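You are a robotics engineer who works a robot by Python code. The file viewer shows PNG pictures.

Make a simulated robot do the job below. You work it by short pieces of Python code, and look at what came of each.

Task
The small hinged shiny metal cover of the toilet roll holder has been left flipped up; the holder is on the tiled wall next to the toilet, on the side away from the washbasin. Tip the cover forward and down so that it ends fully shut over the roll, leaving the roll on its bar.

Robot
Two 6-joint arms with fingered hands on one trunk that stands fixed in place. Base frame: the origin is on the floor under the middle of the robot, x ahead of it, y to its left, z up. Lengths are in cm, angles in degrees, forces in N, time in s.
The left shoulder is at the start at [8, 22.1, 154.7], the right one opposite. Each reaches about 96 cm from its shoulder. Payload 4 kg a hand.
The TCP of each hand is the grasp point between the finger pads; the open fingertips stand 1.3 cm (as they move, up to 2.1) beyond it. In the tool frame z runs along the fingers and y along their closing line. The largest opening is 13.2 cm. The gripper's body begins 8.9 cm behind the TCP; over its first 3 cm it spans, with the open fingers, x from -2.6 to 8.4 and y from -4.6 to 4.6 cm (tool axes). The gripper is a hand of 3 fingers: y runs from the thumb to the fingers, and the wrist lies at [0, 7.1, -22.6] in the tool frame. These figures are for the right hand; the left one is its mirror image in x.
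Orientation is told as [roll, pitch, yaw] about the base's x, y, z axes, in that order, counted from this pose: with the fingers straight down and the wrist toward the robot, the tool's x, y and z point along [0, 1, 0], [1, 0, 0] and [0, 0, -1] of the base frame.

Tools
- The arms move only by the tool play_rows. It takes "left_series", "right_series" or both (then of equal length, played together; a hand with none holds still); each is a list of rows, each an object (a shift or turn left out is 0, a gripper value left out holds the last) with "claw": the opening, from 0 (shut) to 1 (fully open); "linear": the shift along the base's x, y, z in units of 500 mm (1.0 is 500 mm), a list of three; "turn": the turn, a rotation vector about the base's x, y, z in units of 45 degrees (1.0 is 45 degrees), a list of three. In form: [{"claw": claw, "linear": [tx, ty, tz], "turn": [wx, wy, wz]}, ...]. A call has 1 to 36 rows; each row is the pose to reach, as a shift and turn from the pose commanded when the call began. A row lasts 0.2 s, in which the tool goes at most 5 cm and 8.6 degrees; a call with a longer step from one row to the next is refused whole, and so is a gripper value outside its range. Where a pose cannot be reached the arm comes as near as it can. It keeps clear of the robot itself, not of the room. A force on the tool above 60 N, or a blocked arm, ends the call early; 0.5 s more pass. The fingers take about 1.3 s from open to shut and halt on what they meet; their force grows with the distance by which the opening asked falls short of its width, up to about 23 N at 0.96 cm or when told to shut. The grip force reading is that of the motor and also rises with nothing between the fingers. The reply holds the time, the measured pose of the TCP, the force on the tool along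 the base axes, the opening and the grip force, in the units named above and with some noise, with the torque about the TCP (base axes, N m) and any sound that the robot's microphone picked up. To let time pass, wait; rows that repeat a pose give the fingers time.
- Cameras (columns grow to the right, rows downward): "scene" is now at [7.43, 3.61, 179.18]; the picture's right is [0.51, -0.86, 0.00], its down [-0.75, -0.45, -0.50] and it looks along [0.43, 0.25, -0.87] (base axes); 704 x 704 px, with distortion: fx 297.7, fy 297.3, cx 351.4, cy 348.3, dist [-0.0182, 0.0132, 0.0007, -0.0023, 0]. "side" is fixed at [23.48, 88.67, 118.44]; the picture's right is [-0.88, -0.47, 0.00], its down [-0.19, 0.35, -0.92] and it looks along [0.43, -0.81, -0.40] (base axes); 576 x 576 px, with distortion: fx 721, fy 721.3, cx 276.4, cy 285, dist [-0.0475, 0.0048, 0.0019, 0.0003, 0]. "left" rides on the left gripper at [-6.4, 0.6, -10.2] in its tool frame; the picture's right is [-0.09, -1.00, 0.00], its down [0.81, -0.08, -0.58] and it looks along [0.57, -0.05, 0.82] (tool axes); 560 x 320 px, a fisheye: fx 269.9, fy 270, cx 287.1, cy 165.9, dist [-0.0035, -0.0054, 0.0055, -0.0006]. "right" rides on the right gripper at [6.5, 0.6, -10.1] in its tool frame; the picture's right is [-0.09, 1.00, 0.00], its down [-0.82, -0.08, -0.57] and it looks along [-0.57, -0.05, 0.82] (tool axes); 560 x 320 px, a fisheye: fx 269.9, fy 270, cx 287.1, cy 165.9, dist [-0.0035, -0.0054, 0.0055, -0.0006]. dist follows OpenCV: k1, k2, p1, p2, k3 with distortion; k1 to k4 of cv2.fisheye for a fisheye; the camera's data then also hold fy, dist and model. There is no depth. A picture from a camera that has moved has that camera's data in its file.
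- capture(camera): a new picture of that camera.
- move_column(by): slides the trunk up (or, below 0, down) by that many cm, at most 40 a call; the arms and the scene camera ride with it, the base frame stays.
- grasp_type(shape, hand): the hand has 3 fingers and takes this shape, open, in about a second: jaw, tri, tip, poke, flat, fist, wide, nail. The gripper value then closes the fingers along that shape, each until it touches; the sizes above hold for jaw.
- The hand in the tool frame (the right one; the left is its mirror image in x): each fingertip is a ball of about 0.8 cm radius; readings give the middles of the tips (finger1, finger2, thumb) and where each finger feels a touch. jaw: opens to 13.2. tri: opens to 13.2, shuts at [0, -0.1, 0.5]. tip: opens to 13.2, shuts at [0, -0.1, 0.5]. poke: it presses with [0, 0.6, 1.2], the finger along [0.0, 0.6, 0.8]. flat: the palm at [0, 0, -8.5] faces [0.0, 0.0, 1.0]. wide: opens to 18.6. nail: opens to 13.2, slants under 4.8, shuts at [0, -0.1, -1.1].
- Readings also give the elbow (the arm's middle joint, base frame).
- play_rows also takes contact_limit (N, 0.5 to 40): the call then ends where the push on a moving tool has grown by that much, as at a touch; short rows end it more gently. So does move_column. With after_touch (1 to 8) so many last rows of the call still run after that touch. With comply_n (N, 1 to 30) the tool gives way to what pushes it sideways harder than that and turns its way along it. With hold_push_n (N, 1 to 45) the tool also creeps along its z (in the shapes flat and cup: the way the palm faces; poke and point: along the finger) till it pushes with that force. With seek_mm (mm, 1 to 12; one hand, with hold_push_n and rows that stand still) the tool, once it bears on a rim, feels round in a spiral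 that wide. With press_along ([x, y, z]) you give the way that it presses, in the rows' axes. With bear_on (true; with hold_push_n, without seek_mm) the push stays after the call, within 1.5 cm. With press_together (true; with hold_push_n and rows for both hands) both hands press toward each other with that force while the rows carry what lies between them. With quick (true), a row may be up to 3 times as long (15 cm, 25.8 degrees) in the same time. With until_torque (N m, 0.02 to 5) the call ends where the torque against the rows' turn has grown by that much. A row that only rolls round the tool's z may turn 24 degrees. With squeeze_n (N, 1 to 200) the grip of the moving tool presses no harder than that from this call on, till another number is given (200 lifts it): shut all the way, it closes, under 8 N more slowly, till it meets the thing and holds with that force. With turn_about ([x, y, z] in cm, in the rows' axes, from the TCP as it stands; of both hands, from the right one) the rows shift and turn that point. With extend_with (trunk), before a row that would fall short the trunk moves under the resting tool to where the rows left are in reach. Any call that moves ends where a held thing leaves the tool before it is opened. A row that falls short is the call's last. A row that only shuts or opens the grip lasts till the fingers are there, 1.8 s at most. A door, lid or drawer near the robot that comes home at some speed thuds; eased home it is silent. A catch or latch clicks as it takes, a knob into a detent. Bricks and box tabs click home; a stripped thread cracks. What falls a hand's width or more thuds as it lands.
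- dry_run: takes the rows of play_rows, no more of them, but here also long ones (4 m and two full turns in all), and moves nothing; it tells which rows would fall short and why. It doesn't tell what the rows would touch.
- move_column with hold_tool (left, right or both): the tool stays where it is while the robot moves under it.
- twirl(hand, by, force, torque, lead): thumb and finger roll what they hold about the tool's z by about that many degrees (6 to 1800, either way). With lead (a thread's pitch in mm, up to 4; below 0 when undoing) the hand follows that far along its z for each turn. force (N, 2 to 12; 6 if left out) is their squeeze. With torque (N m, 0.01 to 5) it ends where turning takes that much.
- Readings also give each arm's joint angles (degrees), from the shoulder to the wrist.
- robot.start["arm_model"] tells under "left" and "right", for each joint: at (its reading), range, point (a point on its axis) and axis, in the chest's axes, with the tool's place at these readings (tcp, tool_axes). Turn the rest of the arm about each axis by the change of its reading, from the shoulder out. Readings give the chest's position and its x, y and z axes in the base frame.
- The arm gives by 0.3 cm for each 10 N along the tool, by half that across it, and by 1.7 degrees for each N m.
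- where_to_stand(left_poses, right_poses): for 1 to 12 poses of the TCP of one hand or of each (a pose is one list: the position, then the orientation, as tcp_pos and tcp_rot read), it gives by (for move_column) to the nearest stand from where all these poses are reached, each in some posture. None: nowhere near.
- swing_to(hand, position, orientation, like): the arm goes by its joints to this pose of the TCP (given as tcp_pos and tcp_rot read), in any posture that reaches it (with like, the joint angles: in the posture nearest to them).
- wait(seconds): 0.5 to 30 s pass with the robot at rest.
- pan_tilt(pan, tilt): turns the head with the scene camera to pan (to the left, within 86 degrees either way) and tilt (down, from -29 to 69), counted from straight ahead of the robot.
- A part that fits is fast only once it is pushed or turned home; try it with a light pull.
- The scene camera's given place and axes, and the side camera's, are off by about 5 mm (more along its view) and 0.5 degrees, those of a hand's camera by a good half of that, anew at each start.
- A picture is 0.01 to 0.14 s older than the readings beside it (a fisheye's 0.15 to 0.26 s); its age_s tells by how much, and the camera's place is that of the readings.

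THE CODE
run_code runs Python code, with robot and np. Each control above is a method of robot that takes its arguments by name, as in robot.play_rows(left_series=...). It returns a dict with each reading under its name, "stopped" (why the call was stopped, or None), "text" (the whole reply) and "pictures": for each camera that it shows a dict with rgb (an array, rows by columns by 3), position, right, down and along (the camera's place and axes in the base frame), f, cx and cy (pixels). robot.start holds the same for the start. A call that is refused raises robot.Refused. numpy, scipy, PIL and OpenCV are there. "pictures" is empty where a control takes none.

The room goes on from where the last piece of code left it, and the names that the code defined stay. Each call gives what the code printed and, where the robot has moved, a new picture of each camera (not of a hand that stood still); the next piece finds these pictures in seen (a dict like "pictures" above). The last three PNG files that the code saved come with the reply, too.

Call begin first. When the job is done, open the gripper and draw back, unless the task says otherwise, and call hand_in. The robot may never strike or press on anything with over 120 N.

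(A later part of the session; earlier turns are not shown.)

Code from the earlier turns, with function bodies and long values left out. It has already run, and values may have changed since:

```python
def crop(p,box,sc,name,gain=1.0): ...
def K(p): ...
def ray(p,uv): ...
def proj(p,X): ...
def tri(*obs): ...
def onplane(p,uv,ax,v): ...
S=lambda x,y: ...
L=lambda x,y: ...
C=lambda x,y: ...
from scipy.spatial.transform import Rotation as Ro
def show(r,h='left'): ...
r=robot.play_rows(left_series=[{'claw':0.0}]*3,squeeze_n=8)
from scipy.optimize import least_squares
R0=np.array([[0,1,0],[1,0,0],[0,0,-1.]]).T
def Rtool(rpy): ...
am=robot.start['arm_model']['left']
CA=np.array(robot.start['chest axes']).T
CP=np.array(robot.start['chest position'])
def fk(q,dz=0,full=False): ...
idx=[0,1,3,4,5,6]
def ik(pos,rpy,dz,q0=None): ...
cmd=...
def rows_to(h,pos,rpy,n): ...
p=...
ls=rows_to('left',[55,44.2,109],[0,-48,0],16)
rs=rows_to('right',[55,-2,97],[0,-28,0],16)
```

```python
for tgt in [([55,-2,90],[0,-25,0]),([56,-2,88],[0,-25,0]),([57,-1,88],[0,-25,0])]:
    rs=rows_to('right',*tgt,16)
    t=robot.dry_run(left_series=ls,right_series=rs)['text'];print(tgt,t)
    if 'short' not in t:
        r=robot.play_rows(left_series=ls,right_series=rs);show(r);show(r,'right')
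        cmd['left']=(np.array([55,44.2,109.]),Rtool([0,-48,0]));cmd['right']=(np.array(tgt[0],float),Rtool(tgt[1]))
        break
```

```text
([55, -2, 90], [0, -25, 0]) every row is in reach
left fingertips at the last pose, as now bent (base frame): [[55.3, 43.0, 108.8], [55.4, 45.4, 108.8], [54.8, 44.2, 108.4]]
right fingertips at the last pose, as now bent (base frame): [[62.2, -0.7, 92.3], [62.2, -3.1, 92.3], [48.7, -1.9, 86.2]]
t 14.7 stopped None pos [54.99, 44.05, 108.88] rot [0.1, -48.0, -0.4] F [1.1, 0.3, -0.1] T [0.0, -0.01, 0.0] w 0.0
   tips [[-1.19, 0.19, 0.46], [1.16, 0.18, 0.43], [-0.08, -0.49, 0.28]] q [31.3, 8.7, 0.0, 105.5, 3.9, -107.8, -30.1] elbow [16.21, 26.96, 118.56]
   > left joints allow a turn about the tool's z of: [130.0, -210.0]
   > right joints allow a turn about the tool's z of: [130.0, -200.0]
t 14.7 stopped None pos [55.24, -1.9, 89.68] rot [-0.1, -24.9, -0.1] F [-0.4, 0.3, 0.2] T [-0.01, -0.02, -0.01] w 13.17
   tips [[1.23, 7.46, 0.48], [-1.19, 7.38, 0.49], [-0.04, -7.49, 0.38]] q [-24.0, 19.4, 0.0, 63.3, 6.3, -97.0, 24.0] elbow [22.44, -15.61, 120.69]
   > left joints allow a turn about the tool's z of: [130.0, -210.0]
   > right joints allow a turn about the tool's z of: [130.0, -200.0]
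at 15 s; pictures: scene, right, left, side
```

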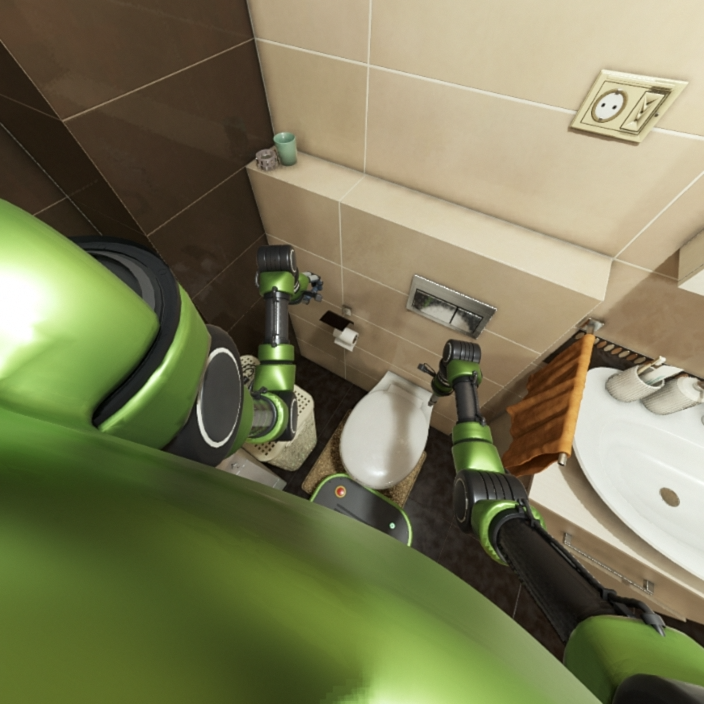

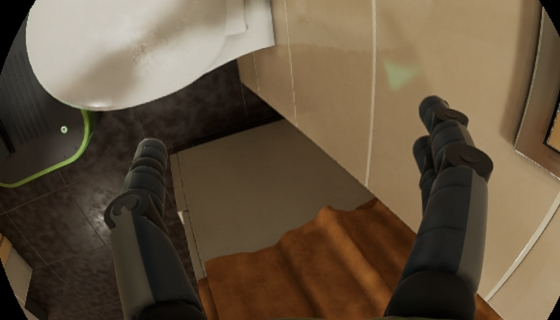

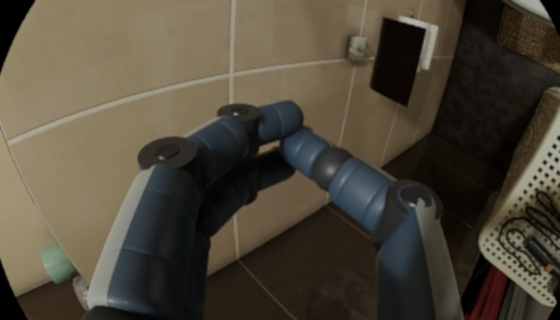

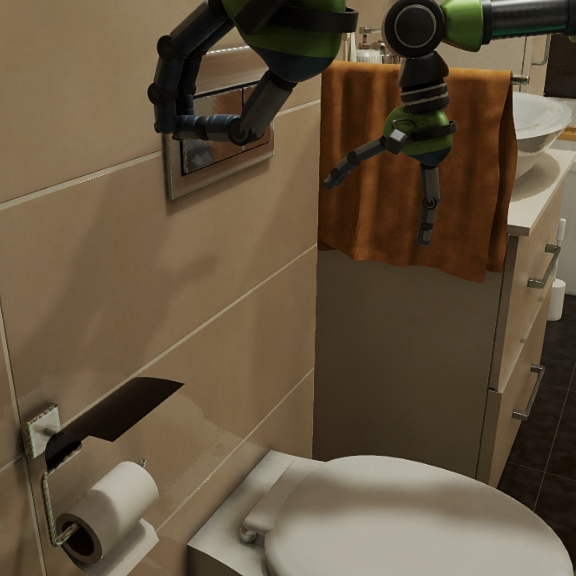

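```python
prev=dict(seen)
r=robot.move_column(by=-20,contact_limit=8);show(r);show(r,'right');print(r['chest position'])
```

```text
t 27.7 stopped None pos [54.95, 44.19, 88.92] rot [0.1, -48.0, -0.4] F [0.1, -0.1, -0.6] T [0.01, 0.02, 0.01] w 0.0
   tips [[-1.19, 0.19, 0.46], [1.16, 0.18, 0.43], [-0.08, -0.49, 0.28]] q [31.5, 8.4, 0.0, 105.5, 3.9, -107.5, -30.3] elbow [15.98, 26.82, 98.11]
t 27.7 stopped None pos [55.42, -1.91, 69.59] rot [-0.1, -24.9, -0.1] F [-0.6, 0.2, 0.4] T [-0.01, -0.02, 0.01] w 13.17
   tips [[1.23, 7.46, 0.48], [-1.19, 7.38, 0.49], [-0.04, -7.49, 0.38]] q [-24.1, 19.3, 0.0, 63.1, 6.3, -96.7, 24.1] elbow [22.5, -15.47, 100.98]
[-1.24, 0.15, 135.01]
at 28 s; pictures: scene, right, left, side
```

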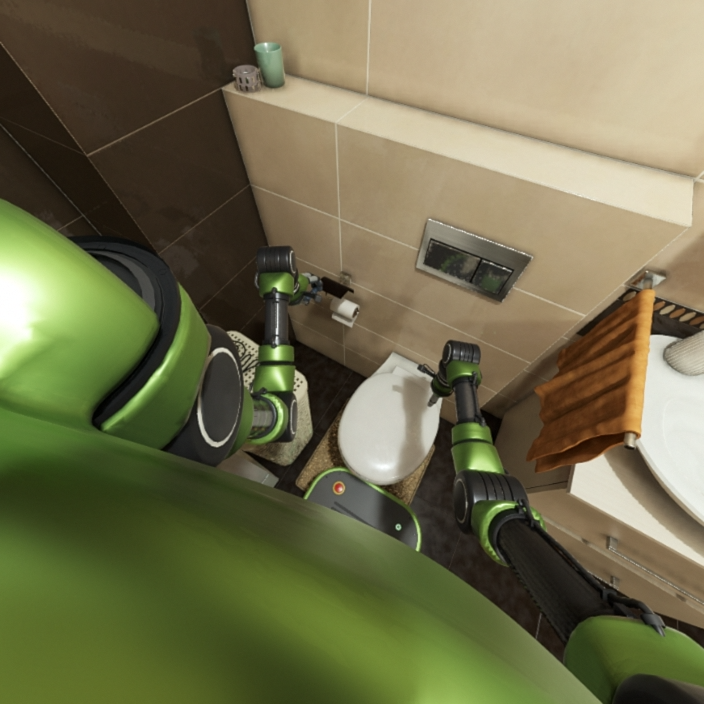

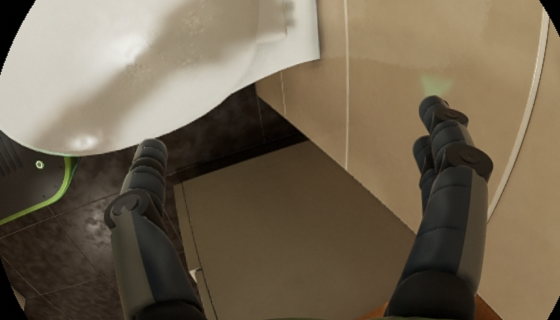

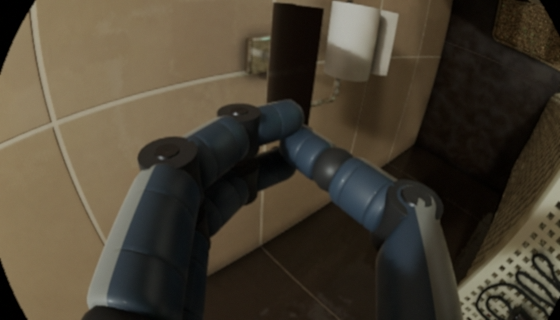

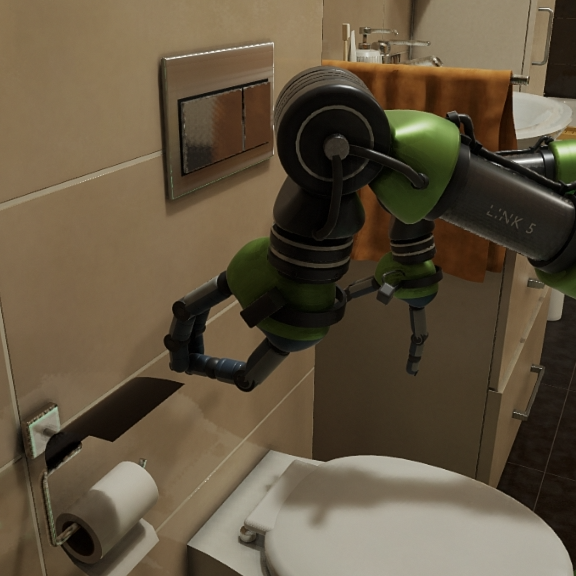

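```python
cmd['left']=(np.array([55,44.2,89.]),Rtool([0,-48,0]))
def go(pos,rpy,n,**k):
    r=robot.play_rows(left_series=rows_to('left',pos,rpy,n),**k);show(r)
    if r['stopped'] is None: cmd['left']=(np.array(pos,float),Rtool(rpy))
    else: cmd['left']=(np.array(r['left_tcp_pos']),Rtool(r['left_tcp_rot']))
    return r
def look(name='a.png',pts=None):
    p=robot.capture(camera='side')['pictures']['side']
    crop(p,(0,330,246,576),4,name,1.6)
    return p
print(robot.dry_run(left_series=rows_to('left',[62.2,44.2,84.3],[0,-35,0],12))['text'])
r=go([62.2,44.2,84.3],[0,-35,0],12,contact_limit=4)
p=look()
```

```text
every row is in reach
left fingertips at the last pose, as now bent (base frame): [[62.5, 43.0, 84.0], [62.5, 45.4, 84.0], [61.8, 44.2, 83.7]]
t 31.8 stopped None pos [61.98, 44.12, 84.22] rot [0.1, -35.0, -0.4] F [0.5, -0.7, 0.0] T [-0.01, 0.02, 0.01] w 0.0
   tips [[-1.19, 0.19, 0.46], [1.16, 0.18, 0.43], [-0.08, -0.49, 0.28]] q [24.6, 23.4, 0.0, 79.9, -2.6, -108.2, -25.7] elbow [24.96, 29.87, 102.05]
   > left joints allow a turn about the tool's z of: [140.0, -200.0]
at 32 s; pictures: scene, left, side, a.png
```

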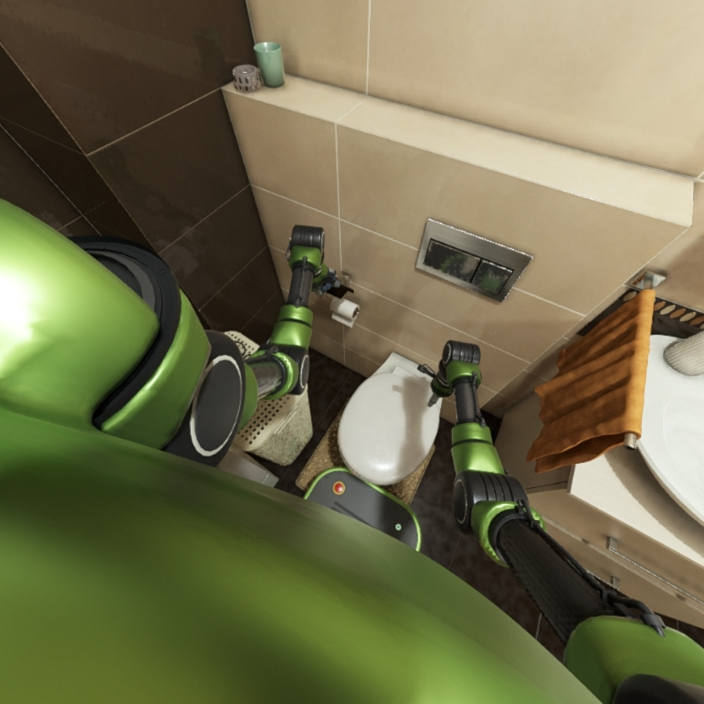

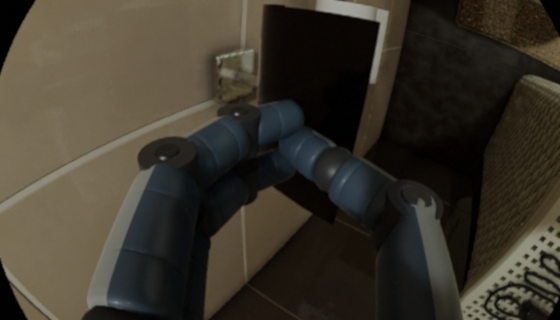

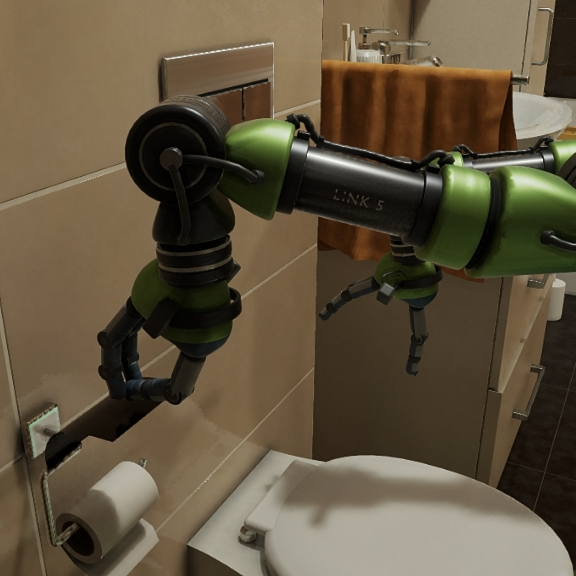

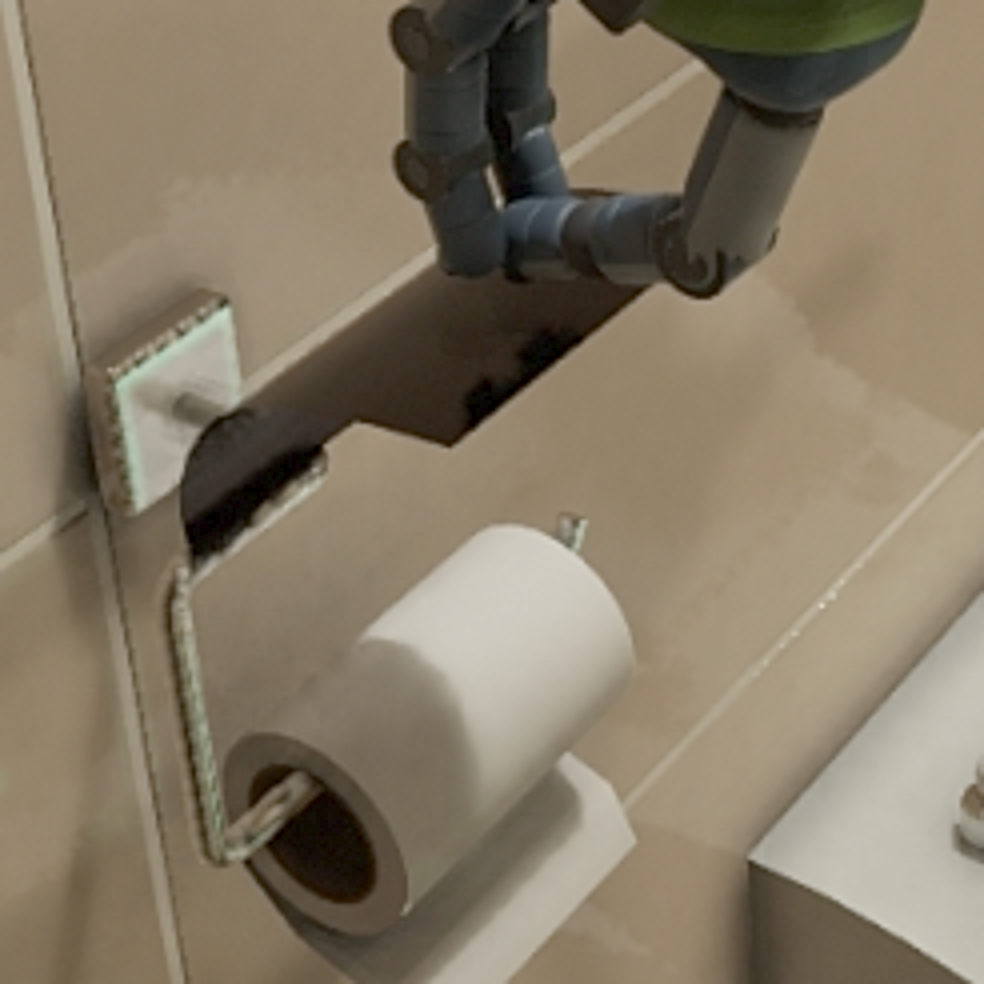

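```python
H=np.array([69.6,44.2,74.4])
def rotH(v,th): return Ro.from_euler('y',-th,degrees=True).apply(v)
def arcpose(th,rel=(-7.2,0,7.7)):
    pitch=-35-0.3*max(th,0)
    c=H+rotH(np.array(rel),th)
    return c-Rtool([0,pitch,0])@np.array([0,-0.2,0.35]),[0,pitch,0]
def rows_path(poses):
    p0,Ra=cmd['left']
    return [{'linear':((np.array(p)-p0)/50).tolist(),'turn':(Ro.from_matrix(Rtool(o)@Ra.T).as_rotvec(degrees=True)/45).tolist()} for p,o in poses]
def run(poses,**k):
    r=robot.play_rows(left_series=rows_path(poses),**k);show(r)
    if r['stopped'] is None: cmd['left']=(np.array(poses[-1][0],float),Rtool(poses[-1][1]))
    else: cmd['left']=(np.array(r['left_tcp_pos']),Rtool(r['left_tcp_rot']))
    return r
for th in [0,30,60,90,105]: print(th,arcpose(th))
print(robot.dry_run(left_series=rows_path([arcpose(t) for t in range(0,111,5)]))['text'])
poses=[([62.2,44.2,83.7],[0,-35,0]),([62.25,44.2,83.2],[0,-35,0]),([62.3,44.2,82.8],[0,-35,0])]+[arcpose(t) for t in np.arange(0,31,2)]
r=run(poses+[poses[-1]]*3,contact_limit=5)
p=look()
```

```text
0 (array([62.36307866, 44.2       , 82.5014185 ]), [0, -35.0, 0])
30 (array([59.41535462, 44.2       , 77.85909621]), [0, -44.0, 0])
60 (array([59.17244497, 44.2       , 72.38497945]), [0, -53.0, 0])
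90 (array([61.68486266, 44.2       , 67.54090457]), [0, -62.0, 0])
105 (array([63.78464705, 44.2       , 65.77540159]), [0, -66.5, 0])
every row is in reach
left fingertips at the last pose, as now bent (base frame): [[64.9, 43.0, 65.3], [64.9, 45.4, 65.3], [64.6, 44.2, 64.6]]
t 36.4 stopped None pos [59.18, 44.07, 77.65] rot [0.3, -43.7, -0.4] F [-0.5, 0.0, -0.4] T [0.02, -0.02, -0.01] w 0.0
   tips [[-1.19, 0.19, 0.46], [1.16, 0.18, 0.43], [-0.08, -0.49, 0.28]] q [27.6, 13.8, 0.0, 80.9, 1.2, -91.6, -27.6] elbow [18.98, 27.8, 99.55]
   > left joints allow a turn about the tool's z of: [130.0, -210.0]
at 36 s; pictures: scene, left, side, a.png
```

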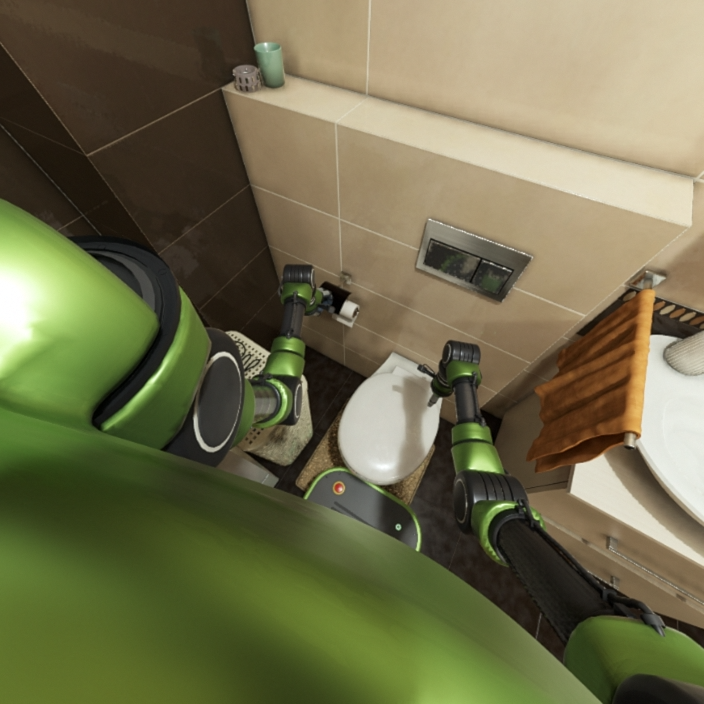

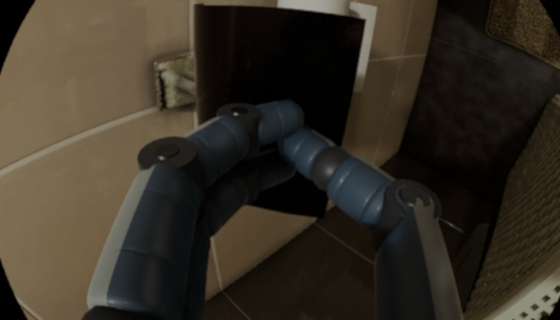

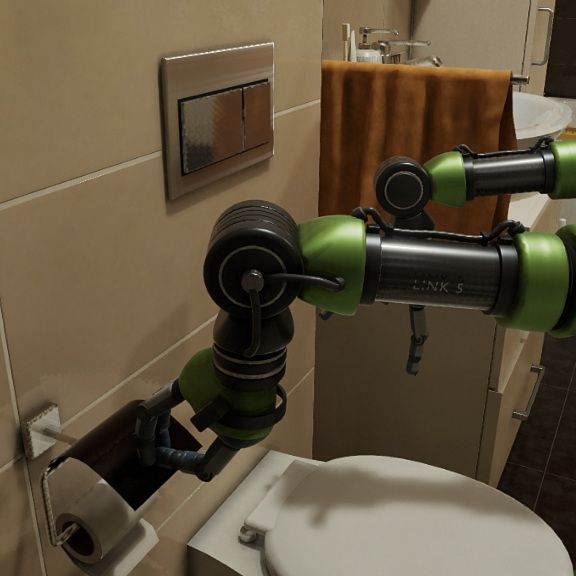

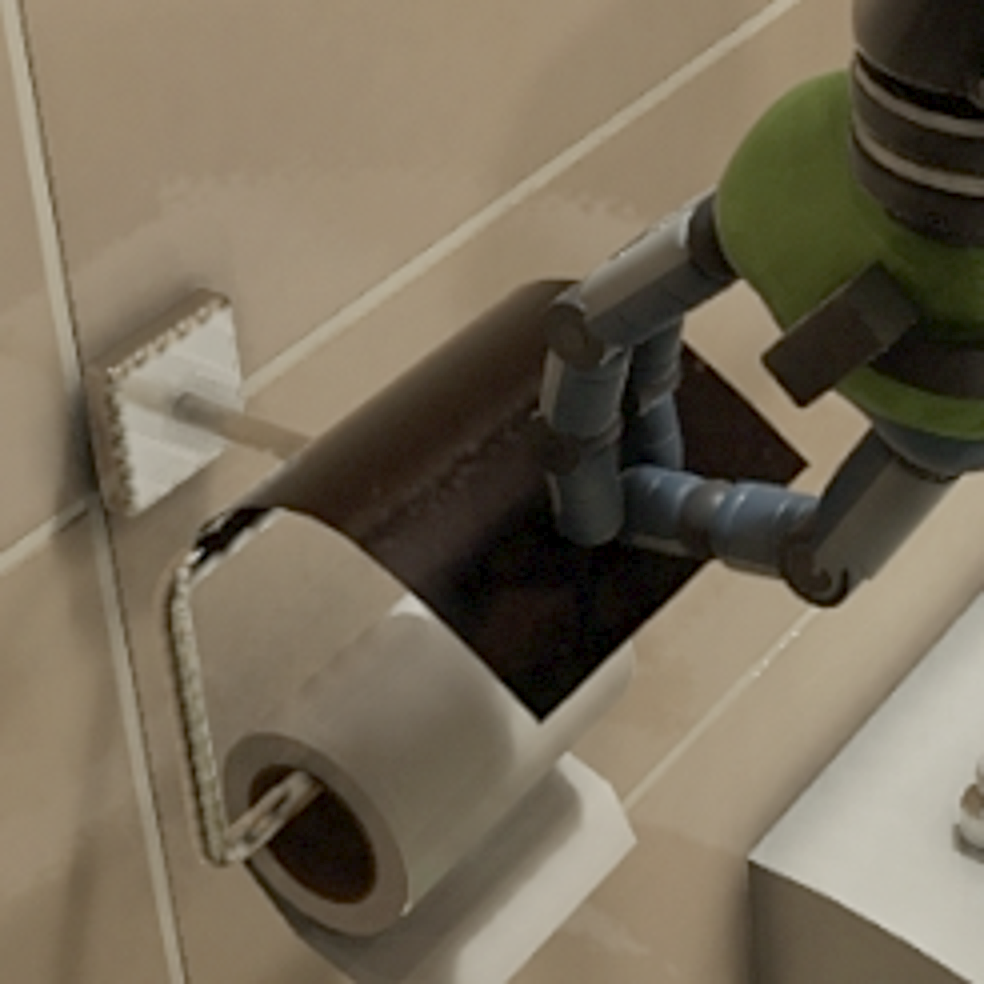

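```python
def ang(x,y,yy=49.7):
    X=onplane(p,(x/4-.5,330+y/4-.5),1,yy);d=X-H
    return X,round(np.hypot(d[0],d[2]),2),round(np.degrees(np.arctan2(d[2],-d[0])),1)
print(ang(451,447),ang(541,722),ang(808,464,38.7))
poses=[arcpose(t) for t in np.arange(32,71,2)]
r=run(poses+[poses[-1]]*3,contact_limit=4)
p=look()
```

```text
(array([60.49, 49.7 , 81.38]), np.float64(11.48), np.float64(37.5)) (array([58.73, 49.7 , 74.57]), np.float64(10.87), np.float64(0.9)) (array([58.87, 38.7 , 74.5 ]), np.float64(10.73), np.float64(0.5))
t 41.2 stopped None pos [59.57, 44.0, 70.6] rot [-0.1, -55.9, -0.2] F [-0.1, 0.3, 0.2] T [0.01, -0.01, 0.04] w 0.0
   tips [[-1.19, 0.19, 0.46], [1.16, 0.18, 0.43], [-0.08, -0.49, 0.28]] q [30.3, 11.0, 0.0, 67.9, 8.4, -65.7, -33.1] elbow [17.34, 27.66, 98.84]
   > left joints allow a turn about the tool's z of: [100.0, -210.0]
at 41 s; pictures: scene, left, side, a.png
```

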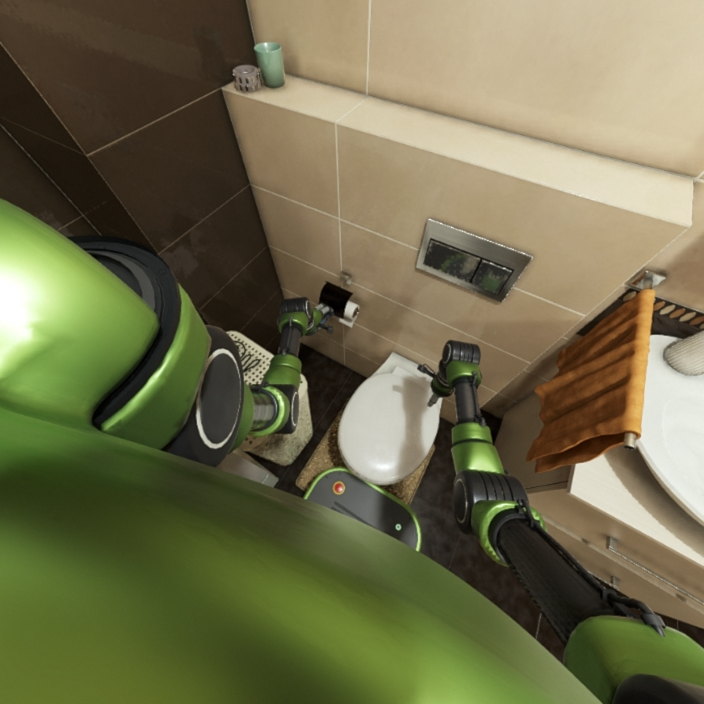

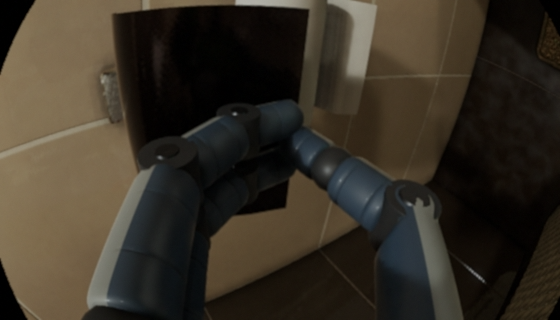

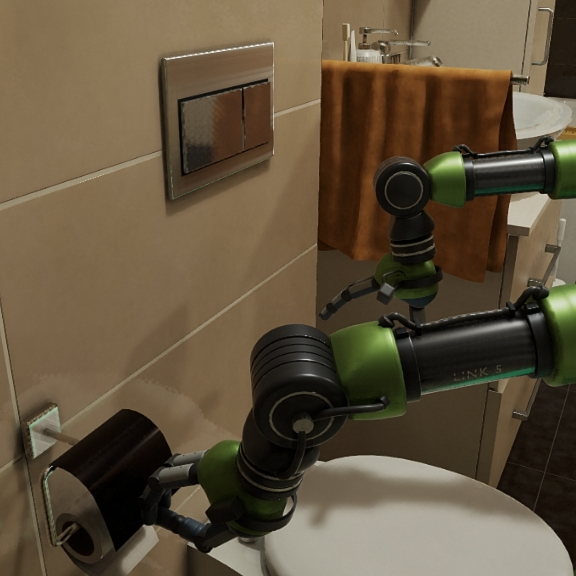

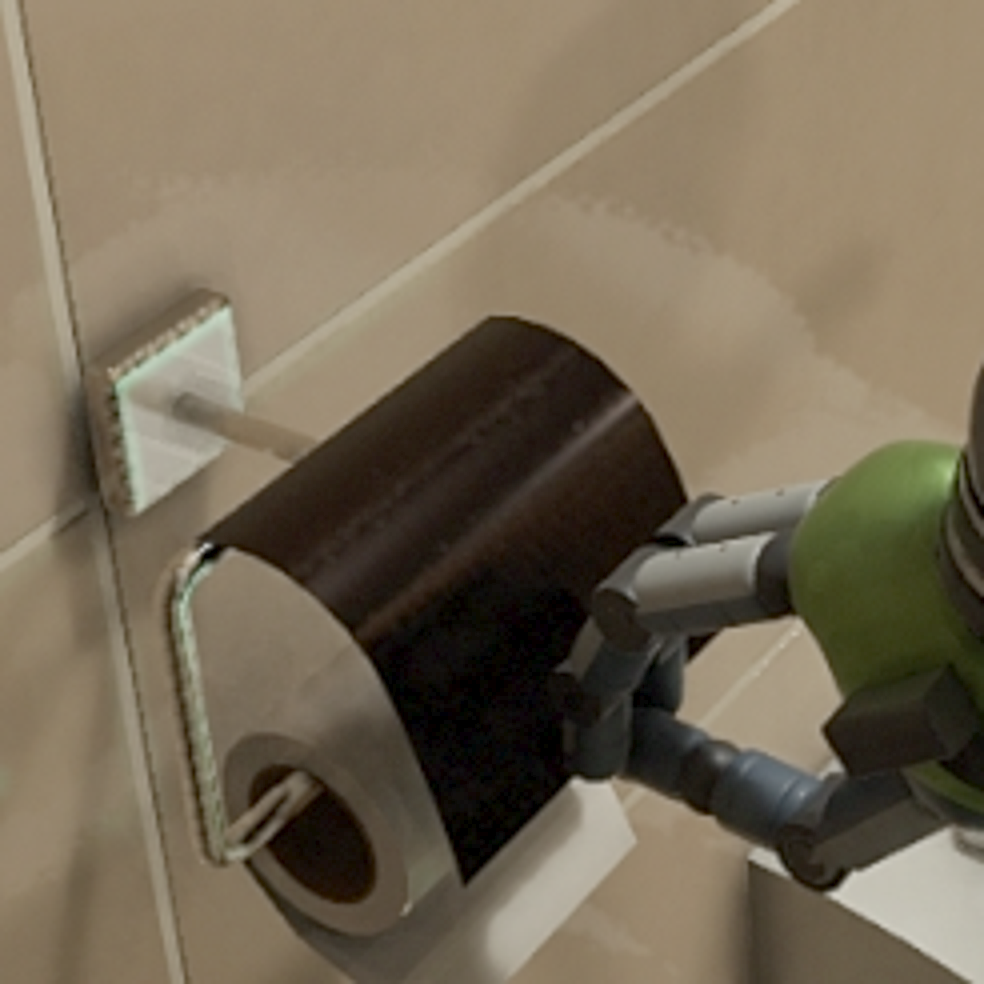

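```python
pts=np.array([ang(451,447)[0],ang(541,722)[0],ang(466,886)[0]])[:,[0,2]]
print(pts)
A=np.c_[2*pts,np.ones(3)];s_=np.linalg.solve(A,(pts**2).sum(1));c=s_[:2];print(c,np.sqrt(s_[2]+c@c))
print([np.degrees(np.arctan2(q[1]-c[1],c[0]-q[0])) for q in pts])
for xy in [(200,540),(240,548),(290,572),(340,620),(385,690),(420,770),(466,886)]: print(ang(*xy)[0])
pl=robot.capture(camera='left')['pictures']['left']
crop(pl,(80,0,400,240),3,'b.png',2.2)
print(tri((p,(466/4-.5,330+886/4-.5)),(pl,(286,208))))
```

```text
[[60.49 81.38]
 [58.73 74.57]
 [61.6  68.46]]
[68.83962986 75.58966247] 10.160921589103745
[np.float64(34.74070216504017), np.float64(-5.759404677922026), np.float64(-44.561527162572936)]
[68.8  49.7  75.88]
[67.48 49.7  76.13]
[65.94 49.7  76.02]
[64.53 49.7  75.17]
[63.39 49.7  73.59]
[62.6  49.7  71.55]
[61.6  49.7  68.46]
(array([61.51, 49.81, 68.63]), [0.03, 0.03])
at 41 s; pictures: b.png
```

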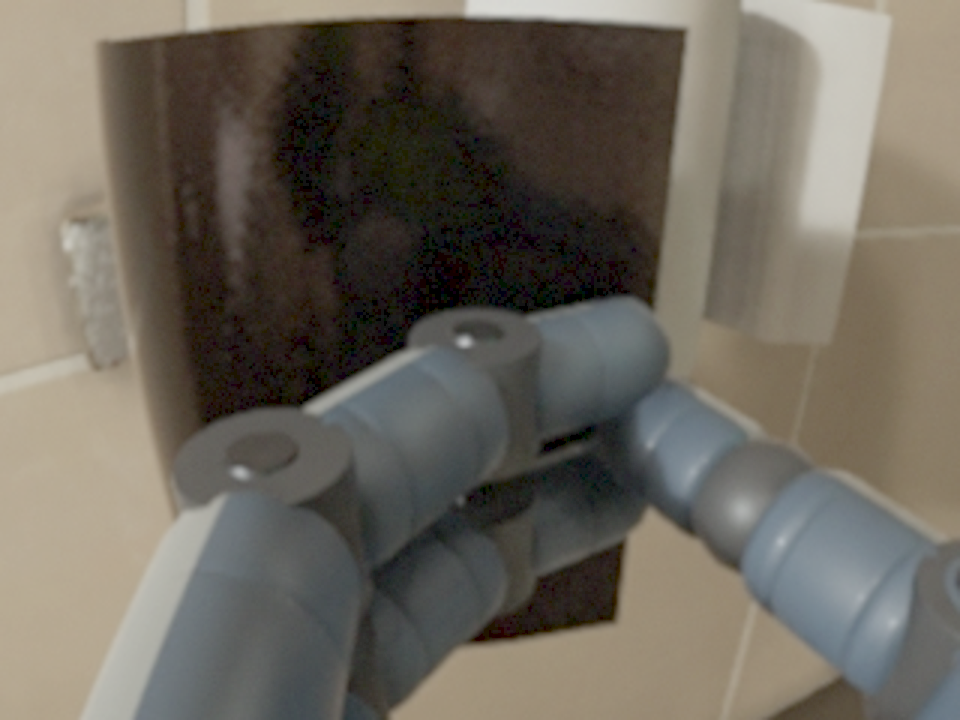

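```python
H=np.array([68.85,44.2,75.6])
p0=cmd['left'][0].copy();print(p0)
poses=[(p0+np.array([0.995,0,-0.1])*0.1*i,[0,-56,0]) for i in range(1,23)]
r=run(poses+[poses[-1]]*3,contact_limit=2.5)
p=look()
```

```text
[59.72349722 44.2        70.62929326]
t 46.4 stopped None pos [61.85, 44.2, 70.42] rot [-0.1, -55.9, -0.2] F [0.0, 0.7, -0.2] T [-0.03, 0.01, 0.03] w 0.0
   tips [[-1.19, 0.19, 0.46], [1.16, 0.18, 0.43], [-0.08, -0.49, 0.28]] q [28.8, 14.5, 0.0, 62.7, 8.2, -63.9, -31.8] elbow [19.29, 28.36, 99.64]
   > left joints allow a turn about the tool's z of: [100.0, -210.0]
at 46 s; pictures: scene, left, side, a.png
```

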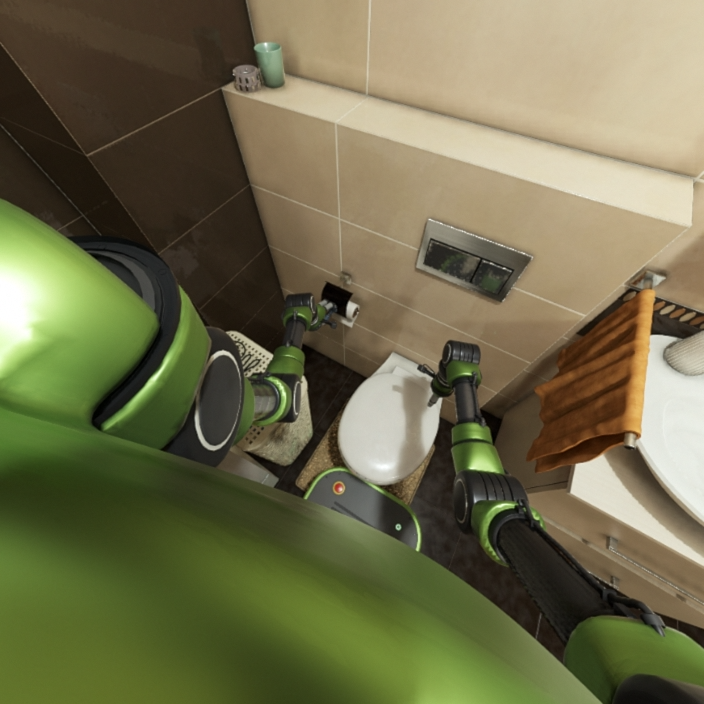

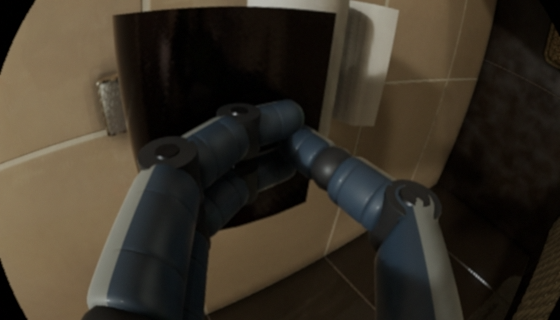

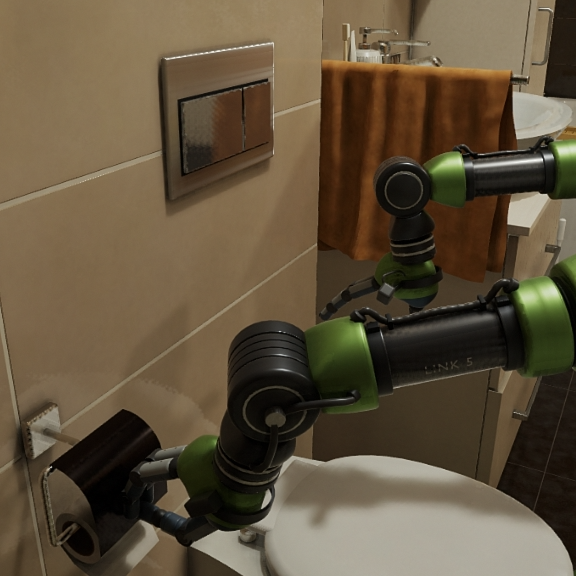

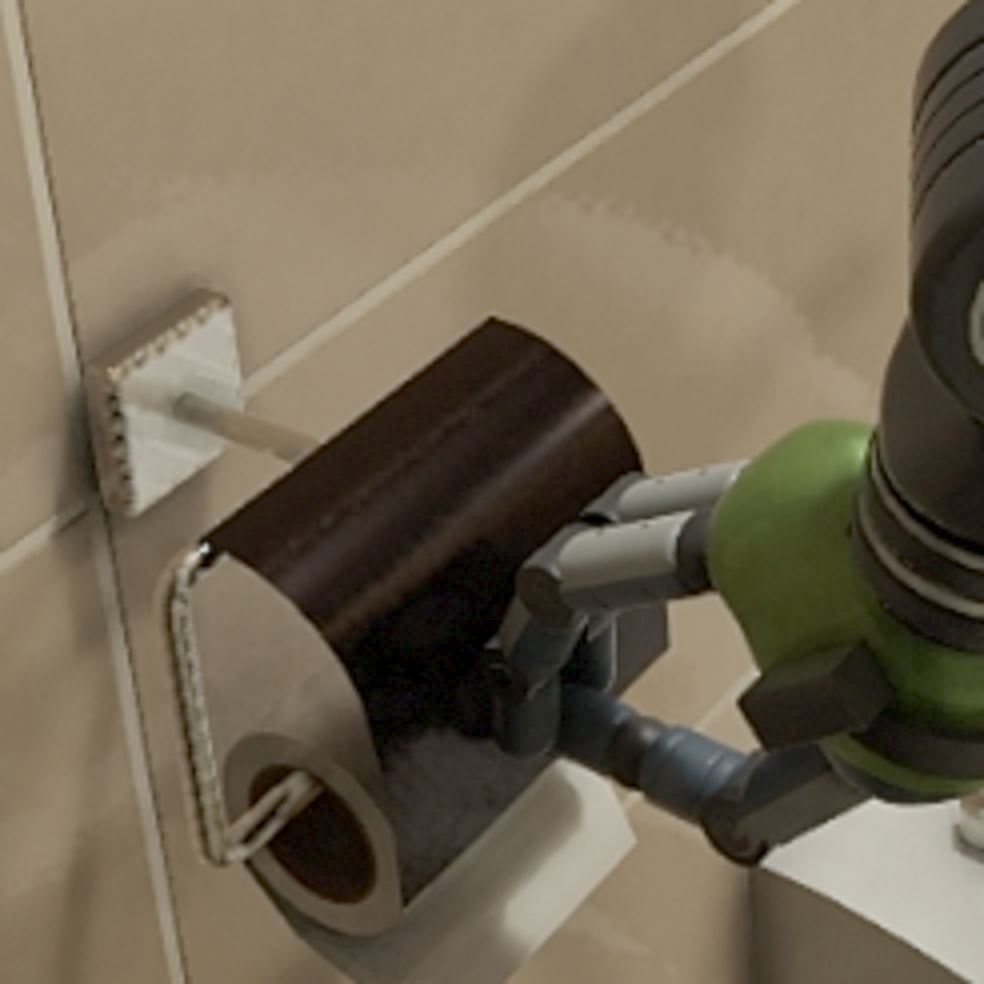

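```python
print(ang(404,906),ang(669,647,38.7))
p0=cmd['left'][0].copy();print(p0)
poses=[(p0+np.array([0.08,0,-0.05])*i,[0,-56,0]) for i in range(1,21)]
r=run(poses+[poses[-1]]*3,contact_limit=2.5)
p=look()
```

```text
(array([63.71, 49.7 , 66.86]), np.float64(10.14), np.float64(-59.5)) (array([63.81, 38.7 , 66.78]), np.float64(10.16), np.float64(-60.3))
[61.91249722 44.2        70.40929326]
t 49.4 stopped stopped in row 12 (left hand): the force on the tool changed by as much as was asked; the commanded pose now lies on the row's line, as far along as the tool got pos [62.48, 44.3, 69.96] rot [-0.2, -55.9, -0.2] F [-1.0, -0.3, 0.6] T [-0.01, -0.02, 0.0] w 0.0
   tips [[-1.19, 0.19, 0.46], [1.16, 0.18, 0.43], [-0.08, -0.49, 0.28]] q [28.5, 16.0, 0.0, 59.8, 8.2, -62.5, -31.6] elbow [20.35, 28.91, 100.2]
   > left joints allow a turn about the tool's z of: [90.0, -210.0]
   > heard: thud
   > stopped in row 12 (left hand): the force on the tool changed by as much as was asked; the commanded pose now lies on the row's line, as far along as the tool got
at 49 s; pictures: scene, left, side, a.png
```

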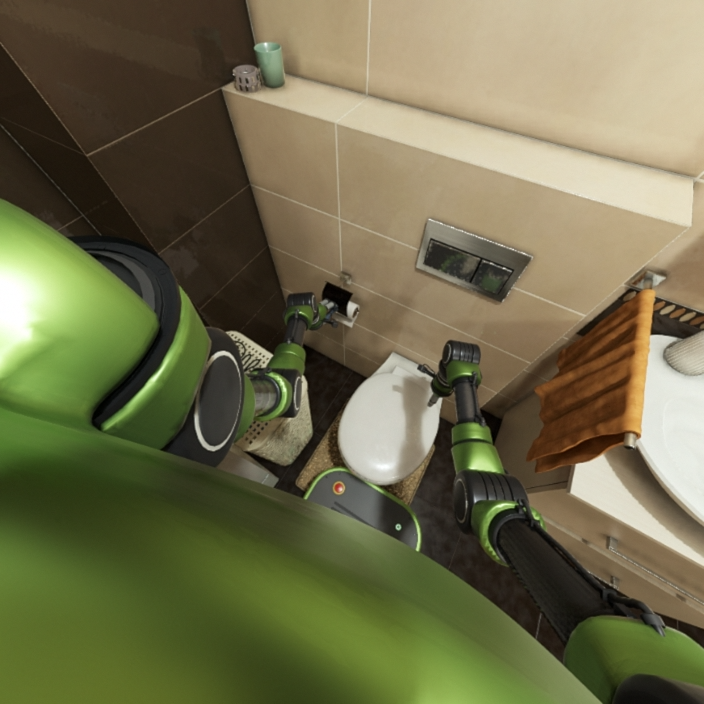

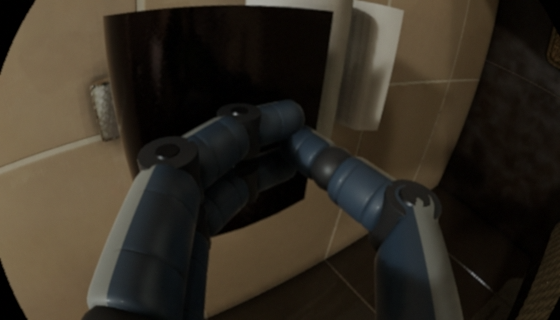

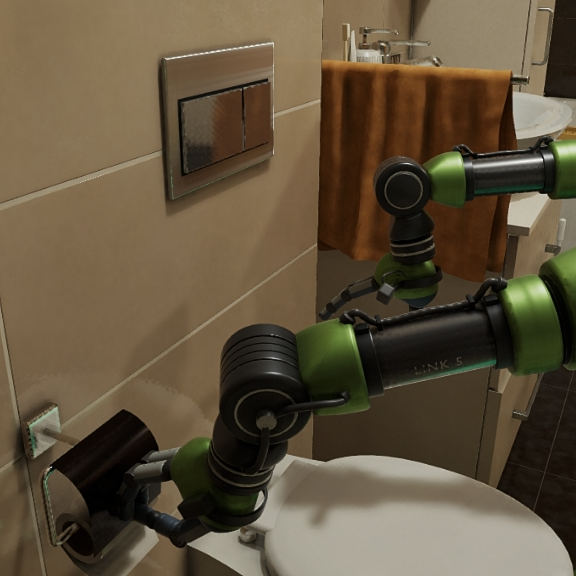

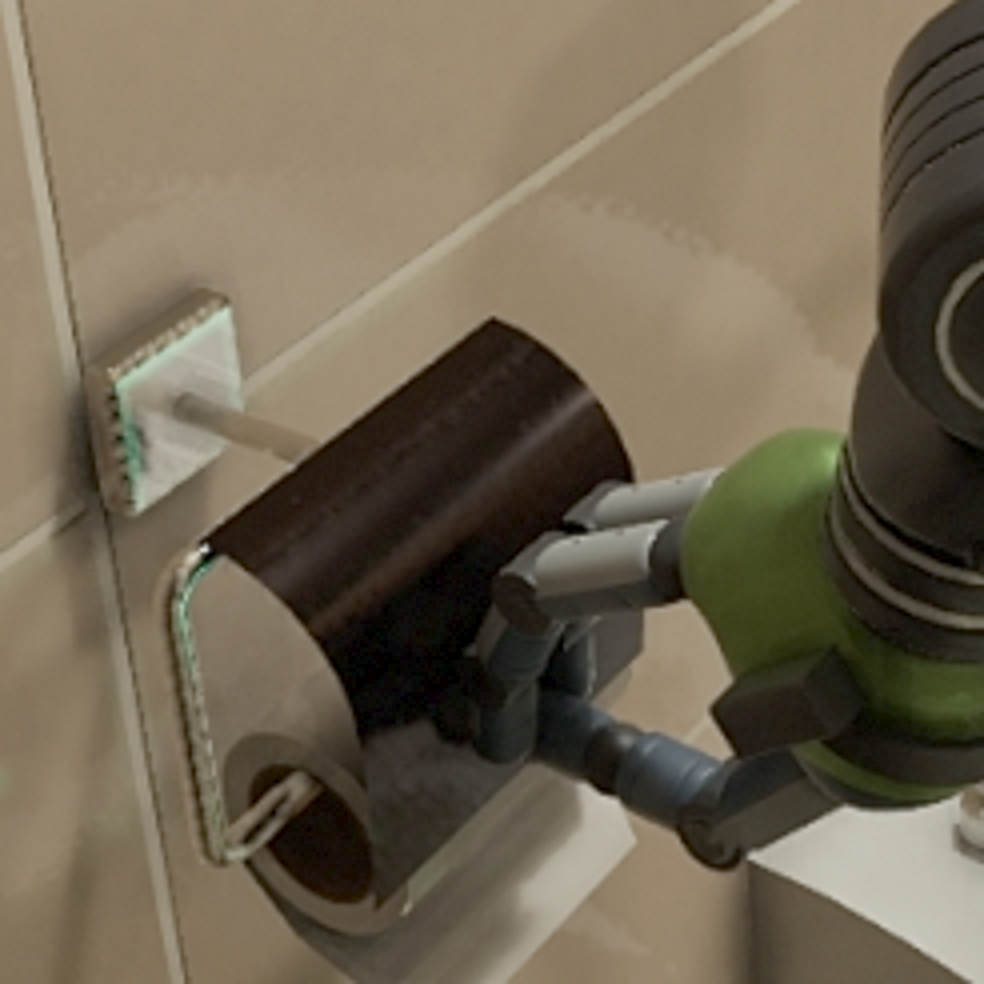

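```python
print(ang(375,909),ang(644,650,38.7))
pA=p
p0=cmd['left'][0].copy();print(p0)
poses=[(p0+np.array([0.04,0,-0.005])*i,[0,-56,0]) for i in range(1,11)]
r=run(poses+[poses[-1]]*3,contact_limit=3.5)
r=robot.wait(seconds=0.6);show(r)
p=look()
```

```text
(array([64.7 , 49.7 , 66.31]), np.float64(10.17), np.float64(-65.9)) (array([64.69, 38.7 , 66.33]), np.float64(10.16), np.float64(-65.8))
[62.48 44.3  69.96]
t 51.6 stopped stopped in row 9 (left hand): the force on the tool changed by as much as was asked; the commanded pose now lies on the row's line, as far along as the tool got pos [62.51, 44.25, 69.96] rot [-0.2, -55.8, 0.5] F [-2.1, -0.7, 1.2] T [0.03, -0.01, 0.02] w 0.0
   tips [[-1.19, 0.19, 0.46], [1.16, 0.18, 0.43], [-0.08, -0.49, 0.28]] q [28.3, 15.9, 0.0, 59.9, 8.1, -62.4, -31.0] elbow [20.26, 28.79, 100.05]
   > left joints allow a turn about the tool's z of: [100.0, -210.0]
   > stopped in row 9 (left hand): the force on the tool changed by as much as was asked; the commanded pose now lies on the row's line, as far along as the tool got
t 52.2 stopped None pos [62.51, 44.25, 69.96] rot [-0.2, -55.8, 0.5] F [-1.2, -0.4, 0.3] T [-0.03, 0.0, -0.01] w 0.0
   tips [[-1.19, 0.19, 0.46], [1.16, 0.18, 0.43], [-0.08, -0.49, 0.28]] q [28.3, 15.9, 0.0, 59.9, 8.1, -62.4, -31.0] elbow [20.26, 28.79, 100.05]
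at 52 s; pictures: scene, side, a.png
```

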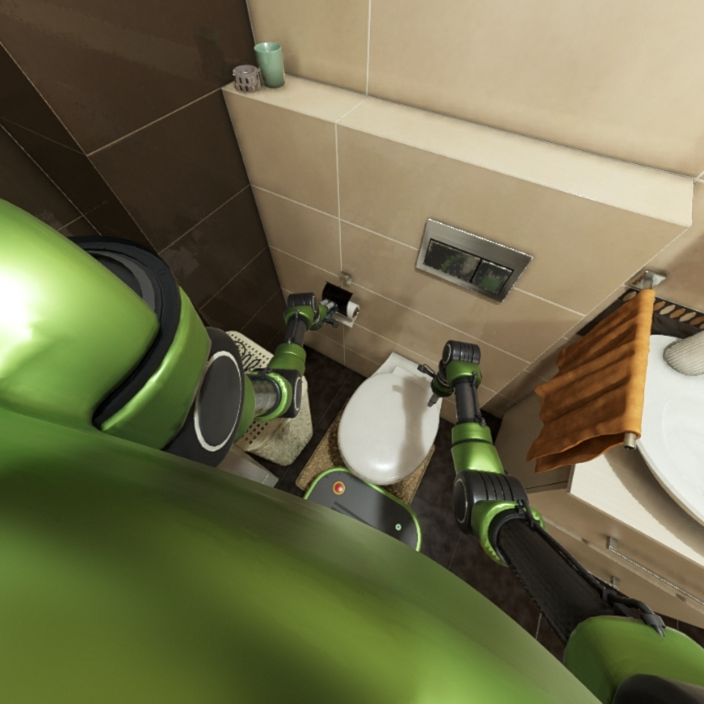

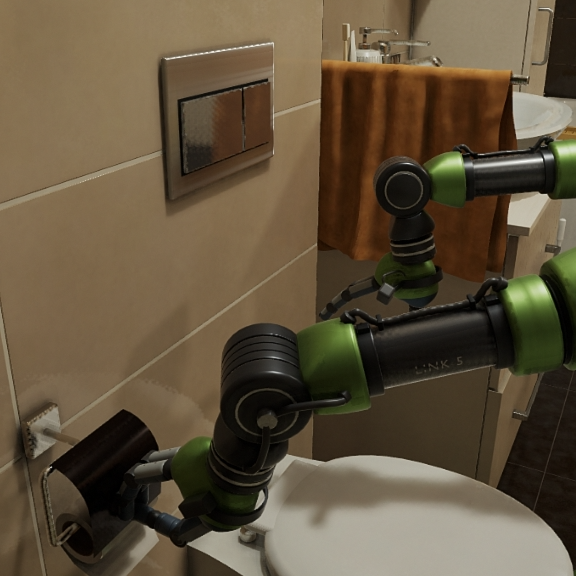

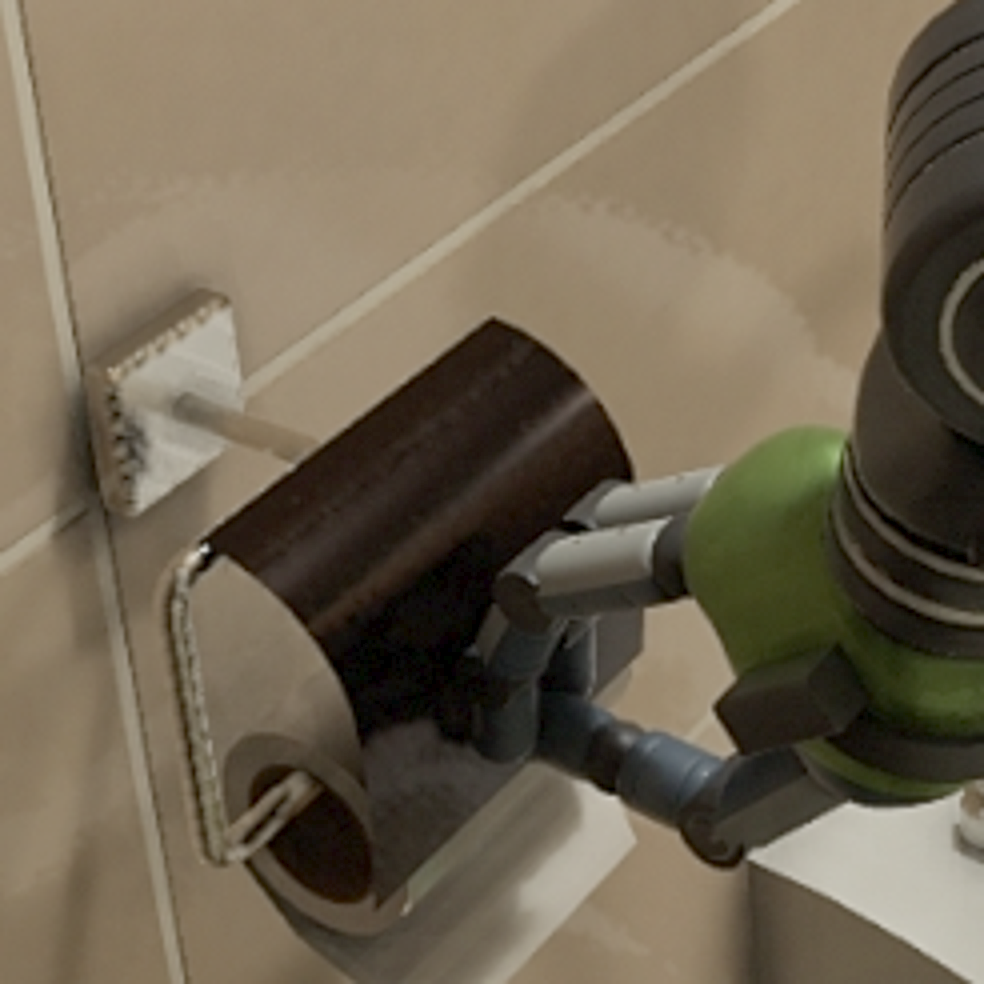

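```python
r=go([57,44.2,70.5],[0,-56,0],10)
r=go([50,42,86],[0,-52,0],14)
r=robot.play_rows(left_series=[{'claw':1.0}]*3,squeeze_n=200);show(r)
r=robot.wait(seconds=3);show(r)
p=look()
ps=robot.capture(camera='scene')['pictures']['scene'];crop(ps,(290,250,400,360),8,'b.png',1.4)
```

```text
t 54.6 stopped None pos [57.09, 44.08, 70.49] rot [0.8, -56.1, -0.9] F [0.3, 0.1, -0.4] T [0.0, 0.0, 0.01] w 0.0
   tips [[-1.19, 0.19, 0.46], [1.16, 0.18, 0.43], [-0.08, -0.49, 0.28]] q [31.8, 7.1, 0.0, 72.7, 8.5, -66.4, -34.6] elbow [14.98, 26.62, 98.2]
   > left joints allow a turn about the tool's z of: [90.0, -220.0]
t 57.9 stopped None pos [50.23, 41.95, 85.74] rot [0.2, -52.4, -0.1] F [0.4, 0.0, 0.2] T [-0.06, -0.02, -0.03] w 0.0
   tips [[-1.19, 0.19, 0.46], [1.16, 0.18, 0.43], [-0.08, -0.49, 0.28]] q [33.6, -2.8, 0.0, 111.6, 6.4, -98.6, -32.0] elbow [9.72, 23.28, 97.29]
   > left joints allow a turn about the tool's z of: [120.0, -210.0]
t 59.0 stopped None pos [50.24, 41.97, 85.75] rot [0.1, -52.5, -0.1] F [1.3, 0.8, 0.1] T [-0.01, -0.01, -0.03] w 13.2
   tips [[-1.16, 7.26, 0.53], [1.16, 7.25, 0.62], [0.0, -7.52, 0.34]] q [33.7, -2.8, 0.0, 111.6, 6.5, -98.6, -32.1] elbow [9.72, 23.28, 97.29]
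   > left joints allow a turn about the tool's z of: [120.0, -210.0]
t 62.0 stopped None pos [50.24, 41.96, 85.75] rot [0.1, -52.5, -0.1] F [0.0, -0.2, -0.3] T [-0.03, -0.03, -0.01] w 13.2
   tips [[-1.19, 7.37, 0.59], [1.16, 7.25, 0.62], [0.0, -7.52, 0.34]] q [33.7, -2.8, 0.0, 111.6, 6.5, -98.6, -32.1] elbow [9.72, 23.28, 97.29]
at 62 s; pictures: scene, left, side, a.png, b.png
```

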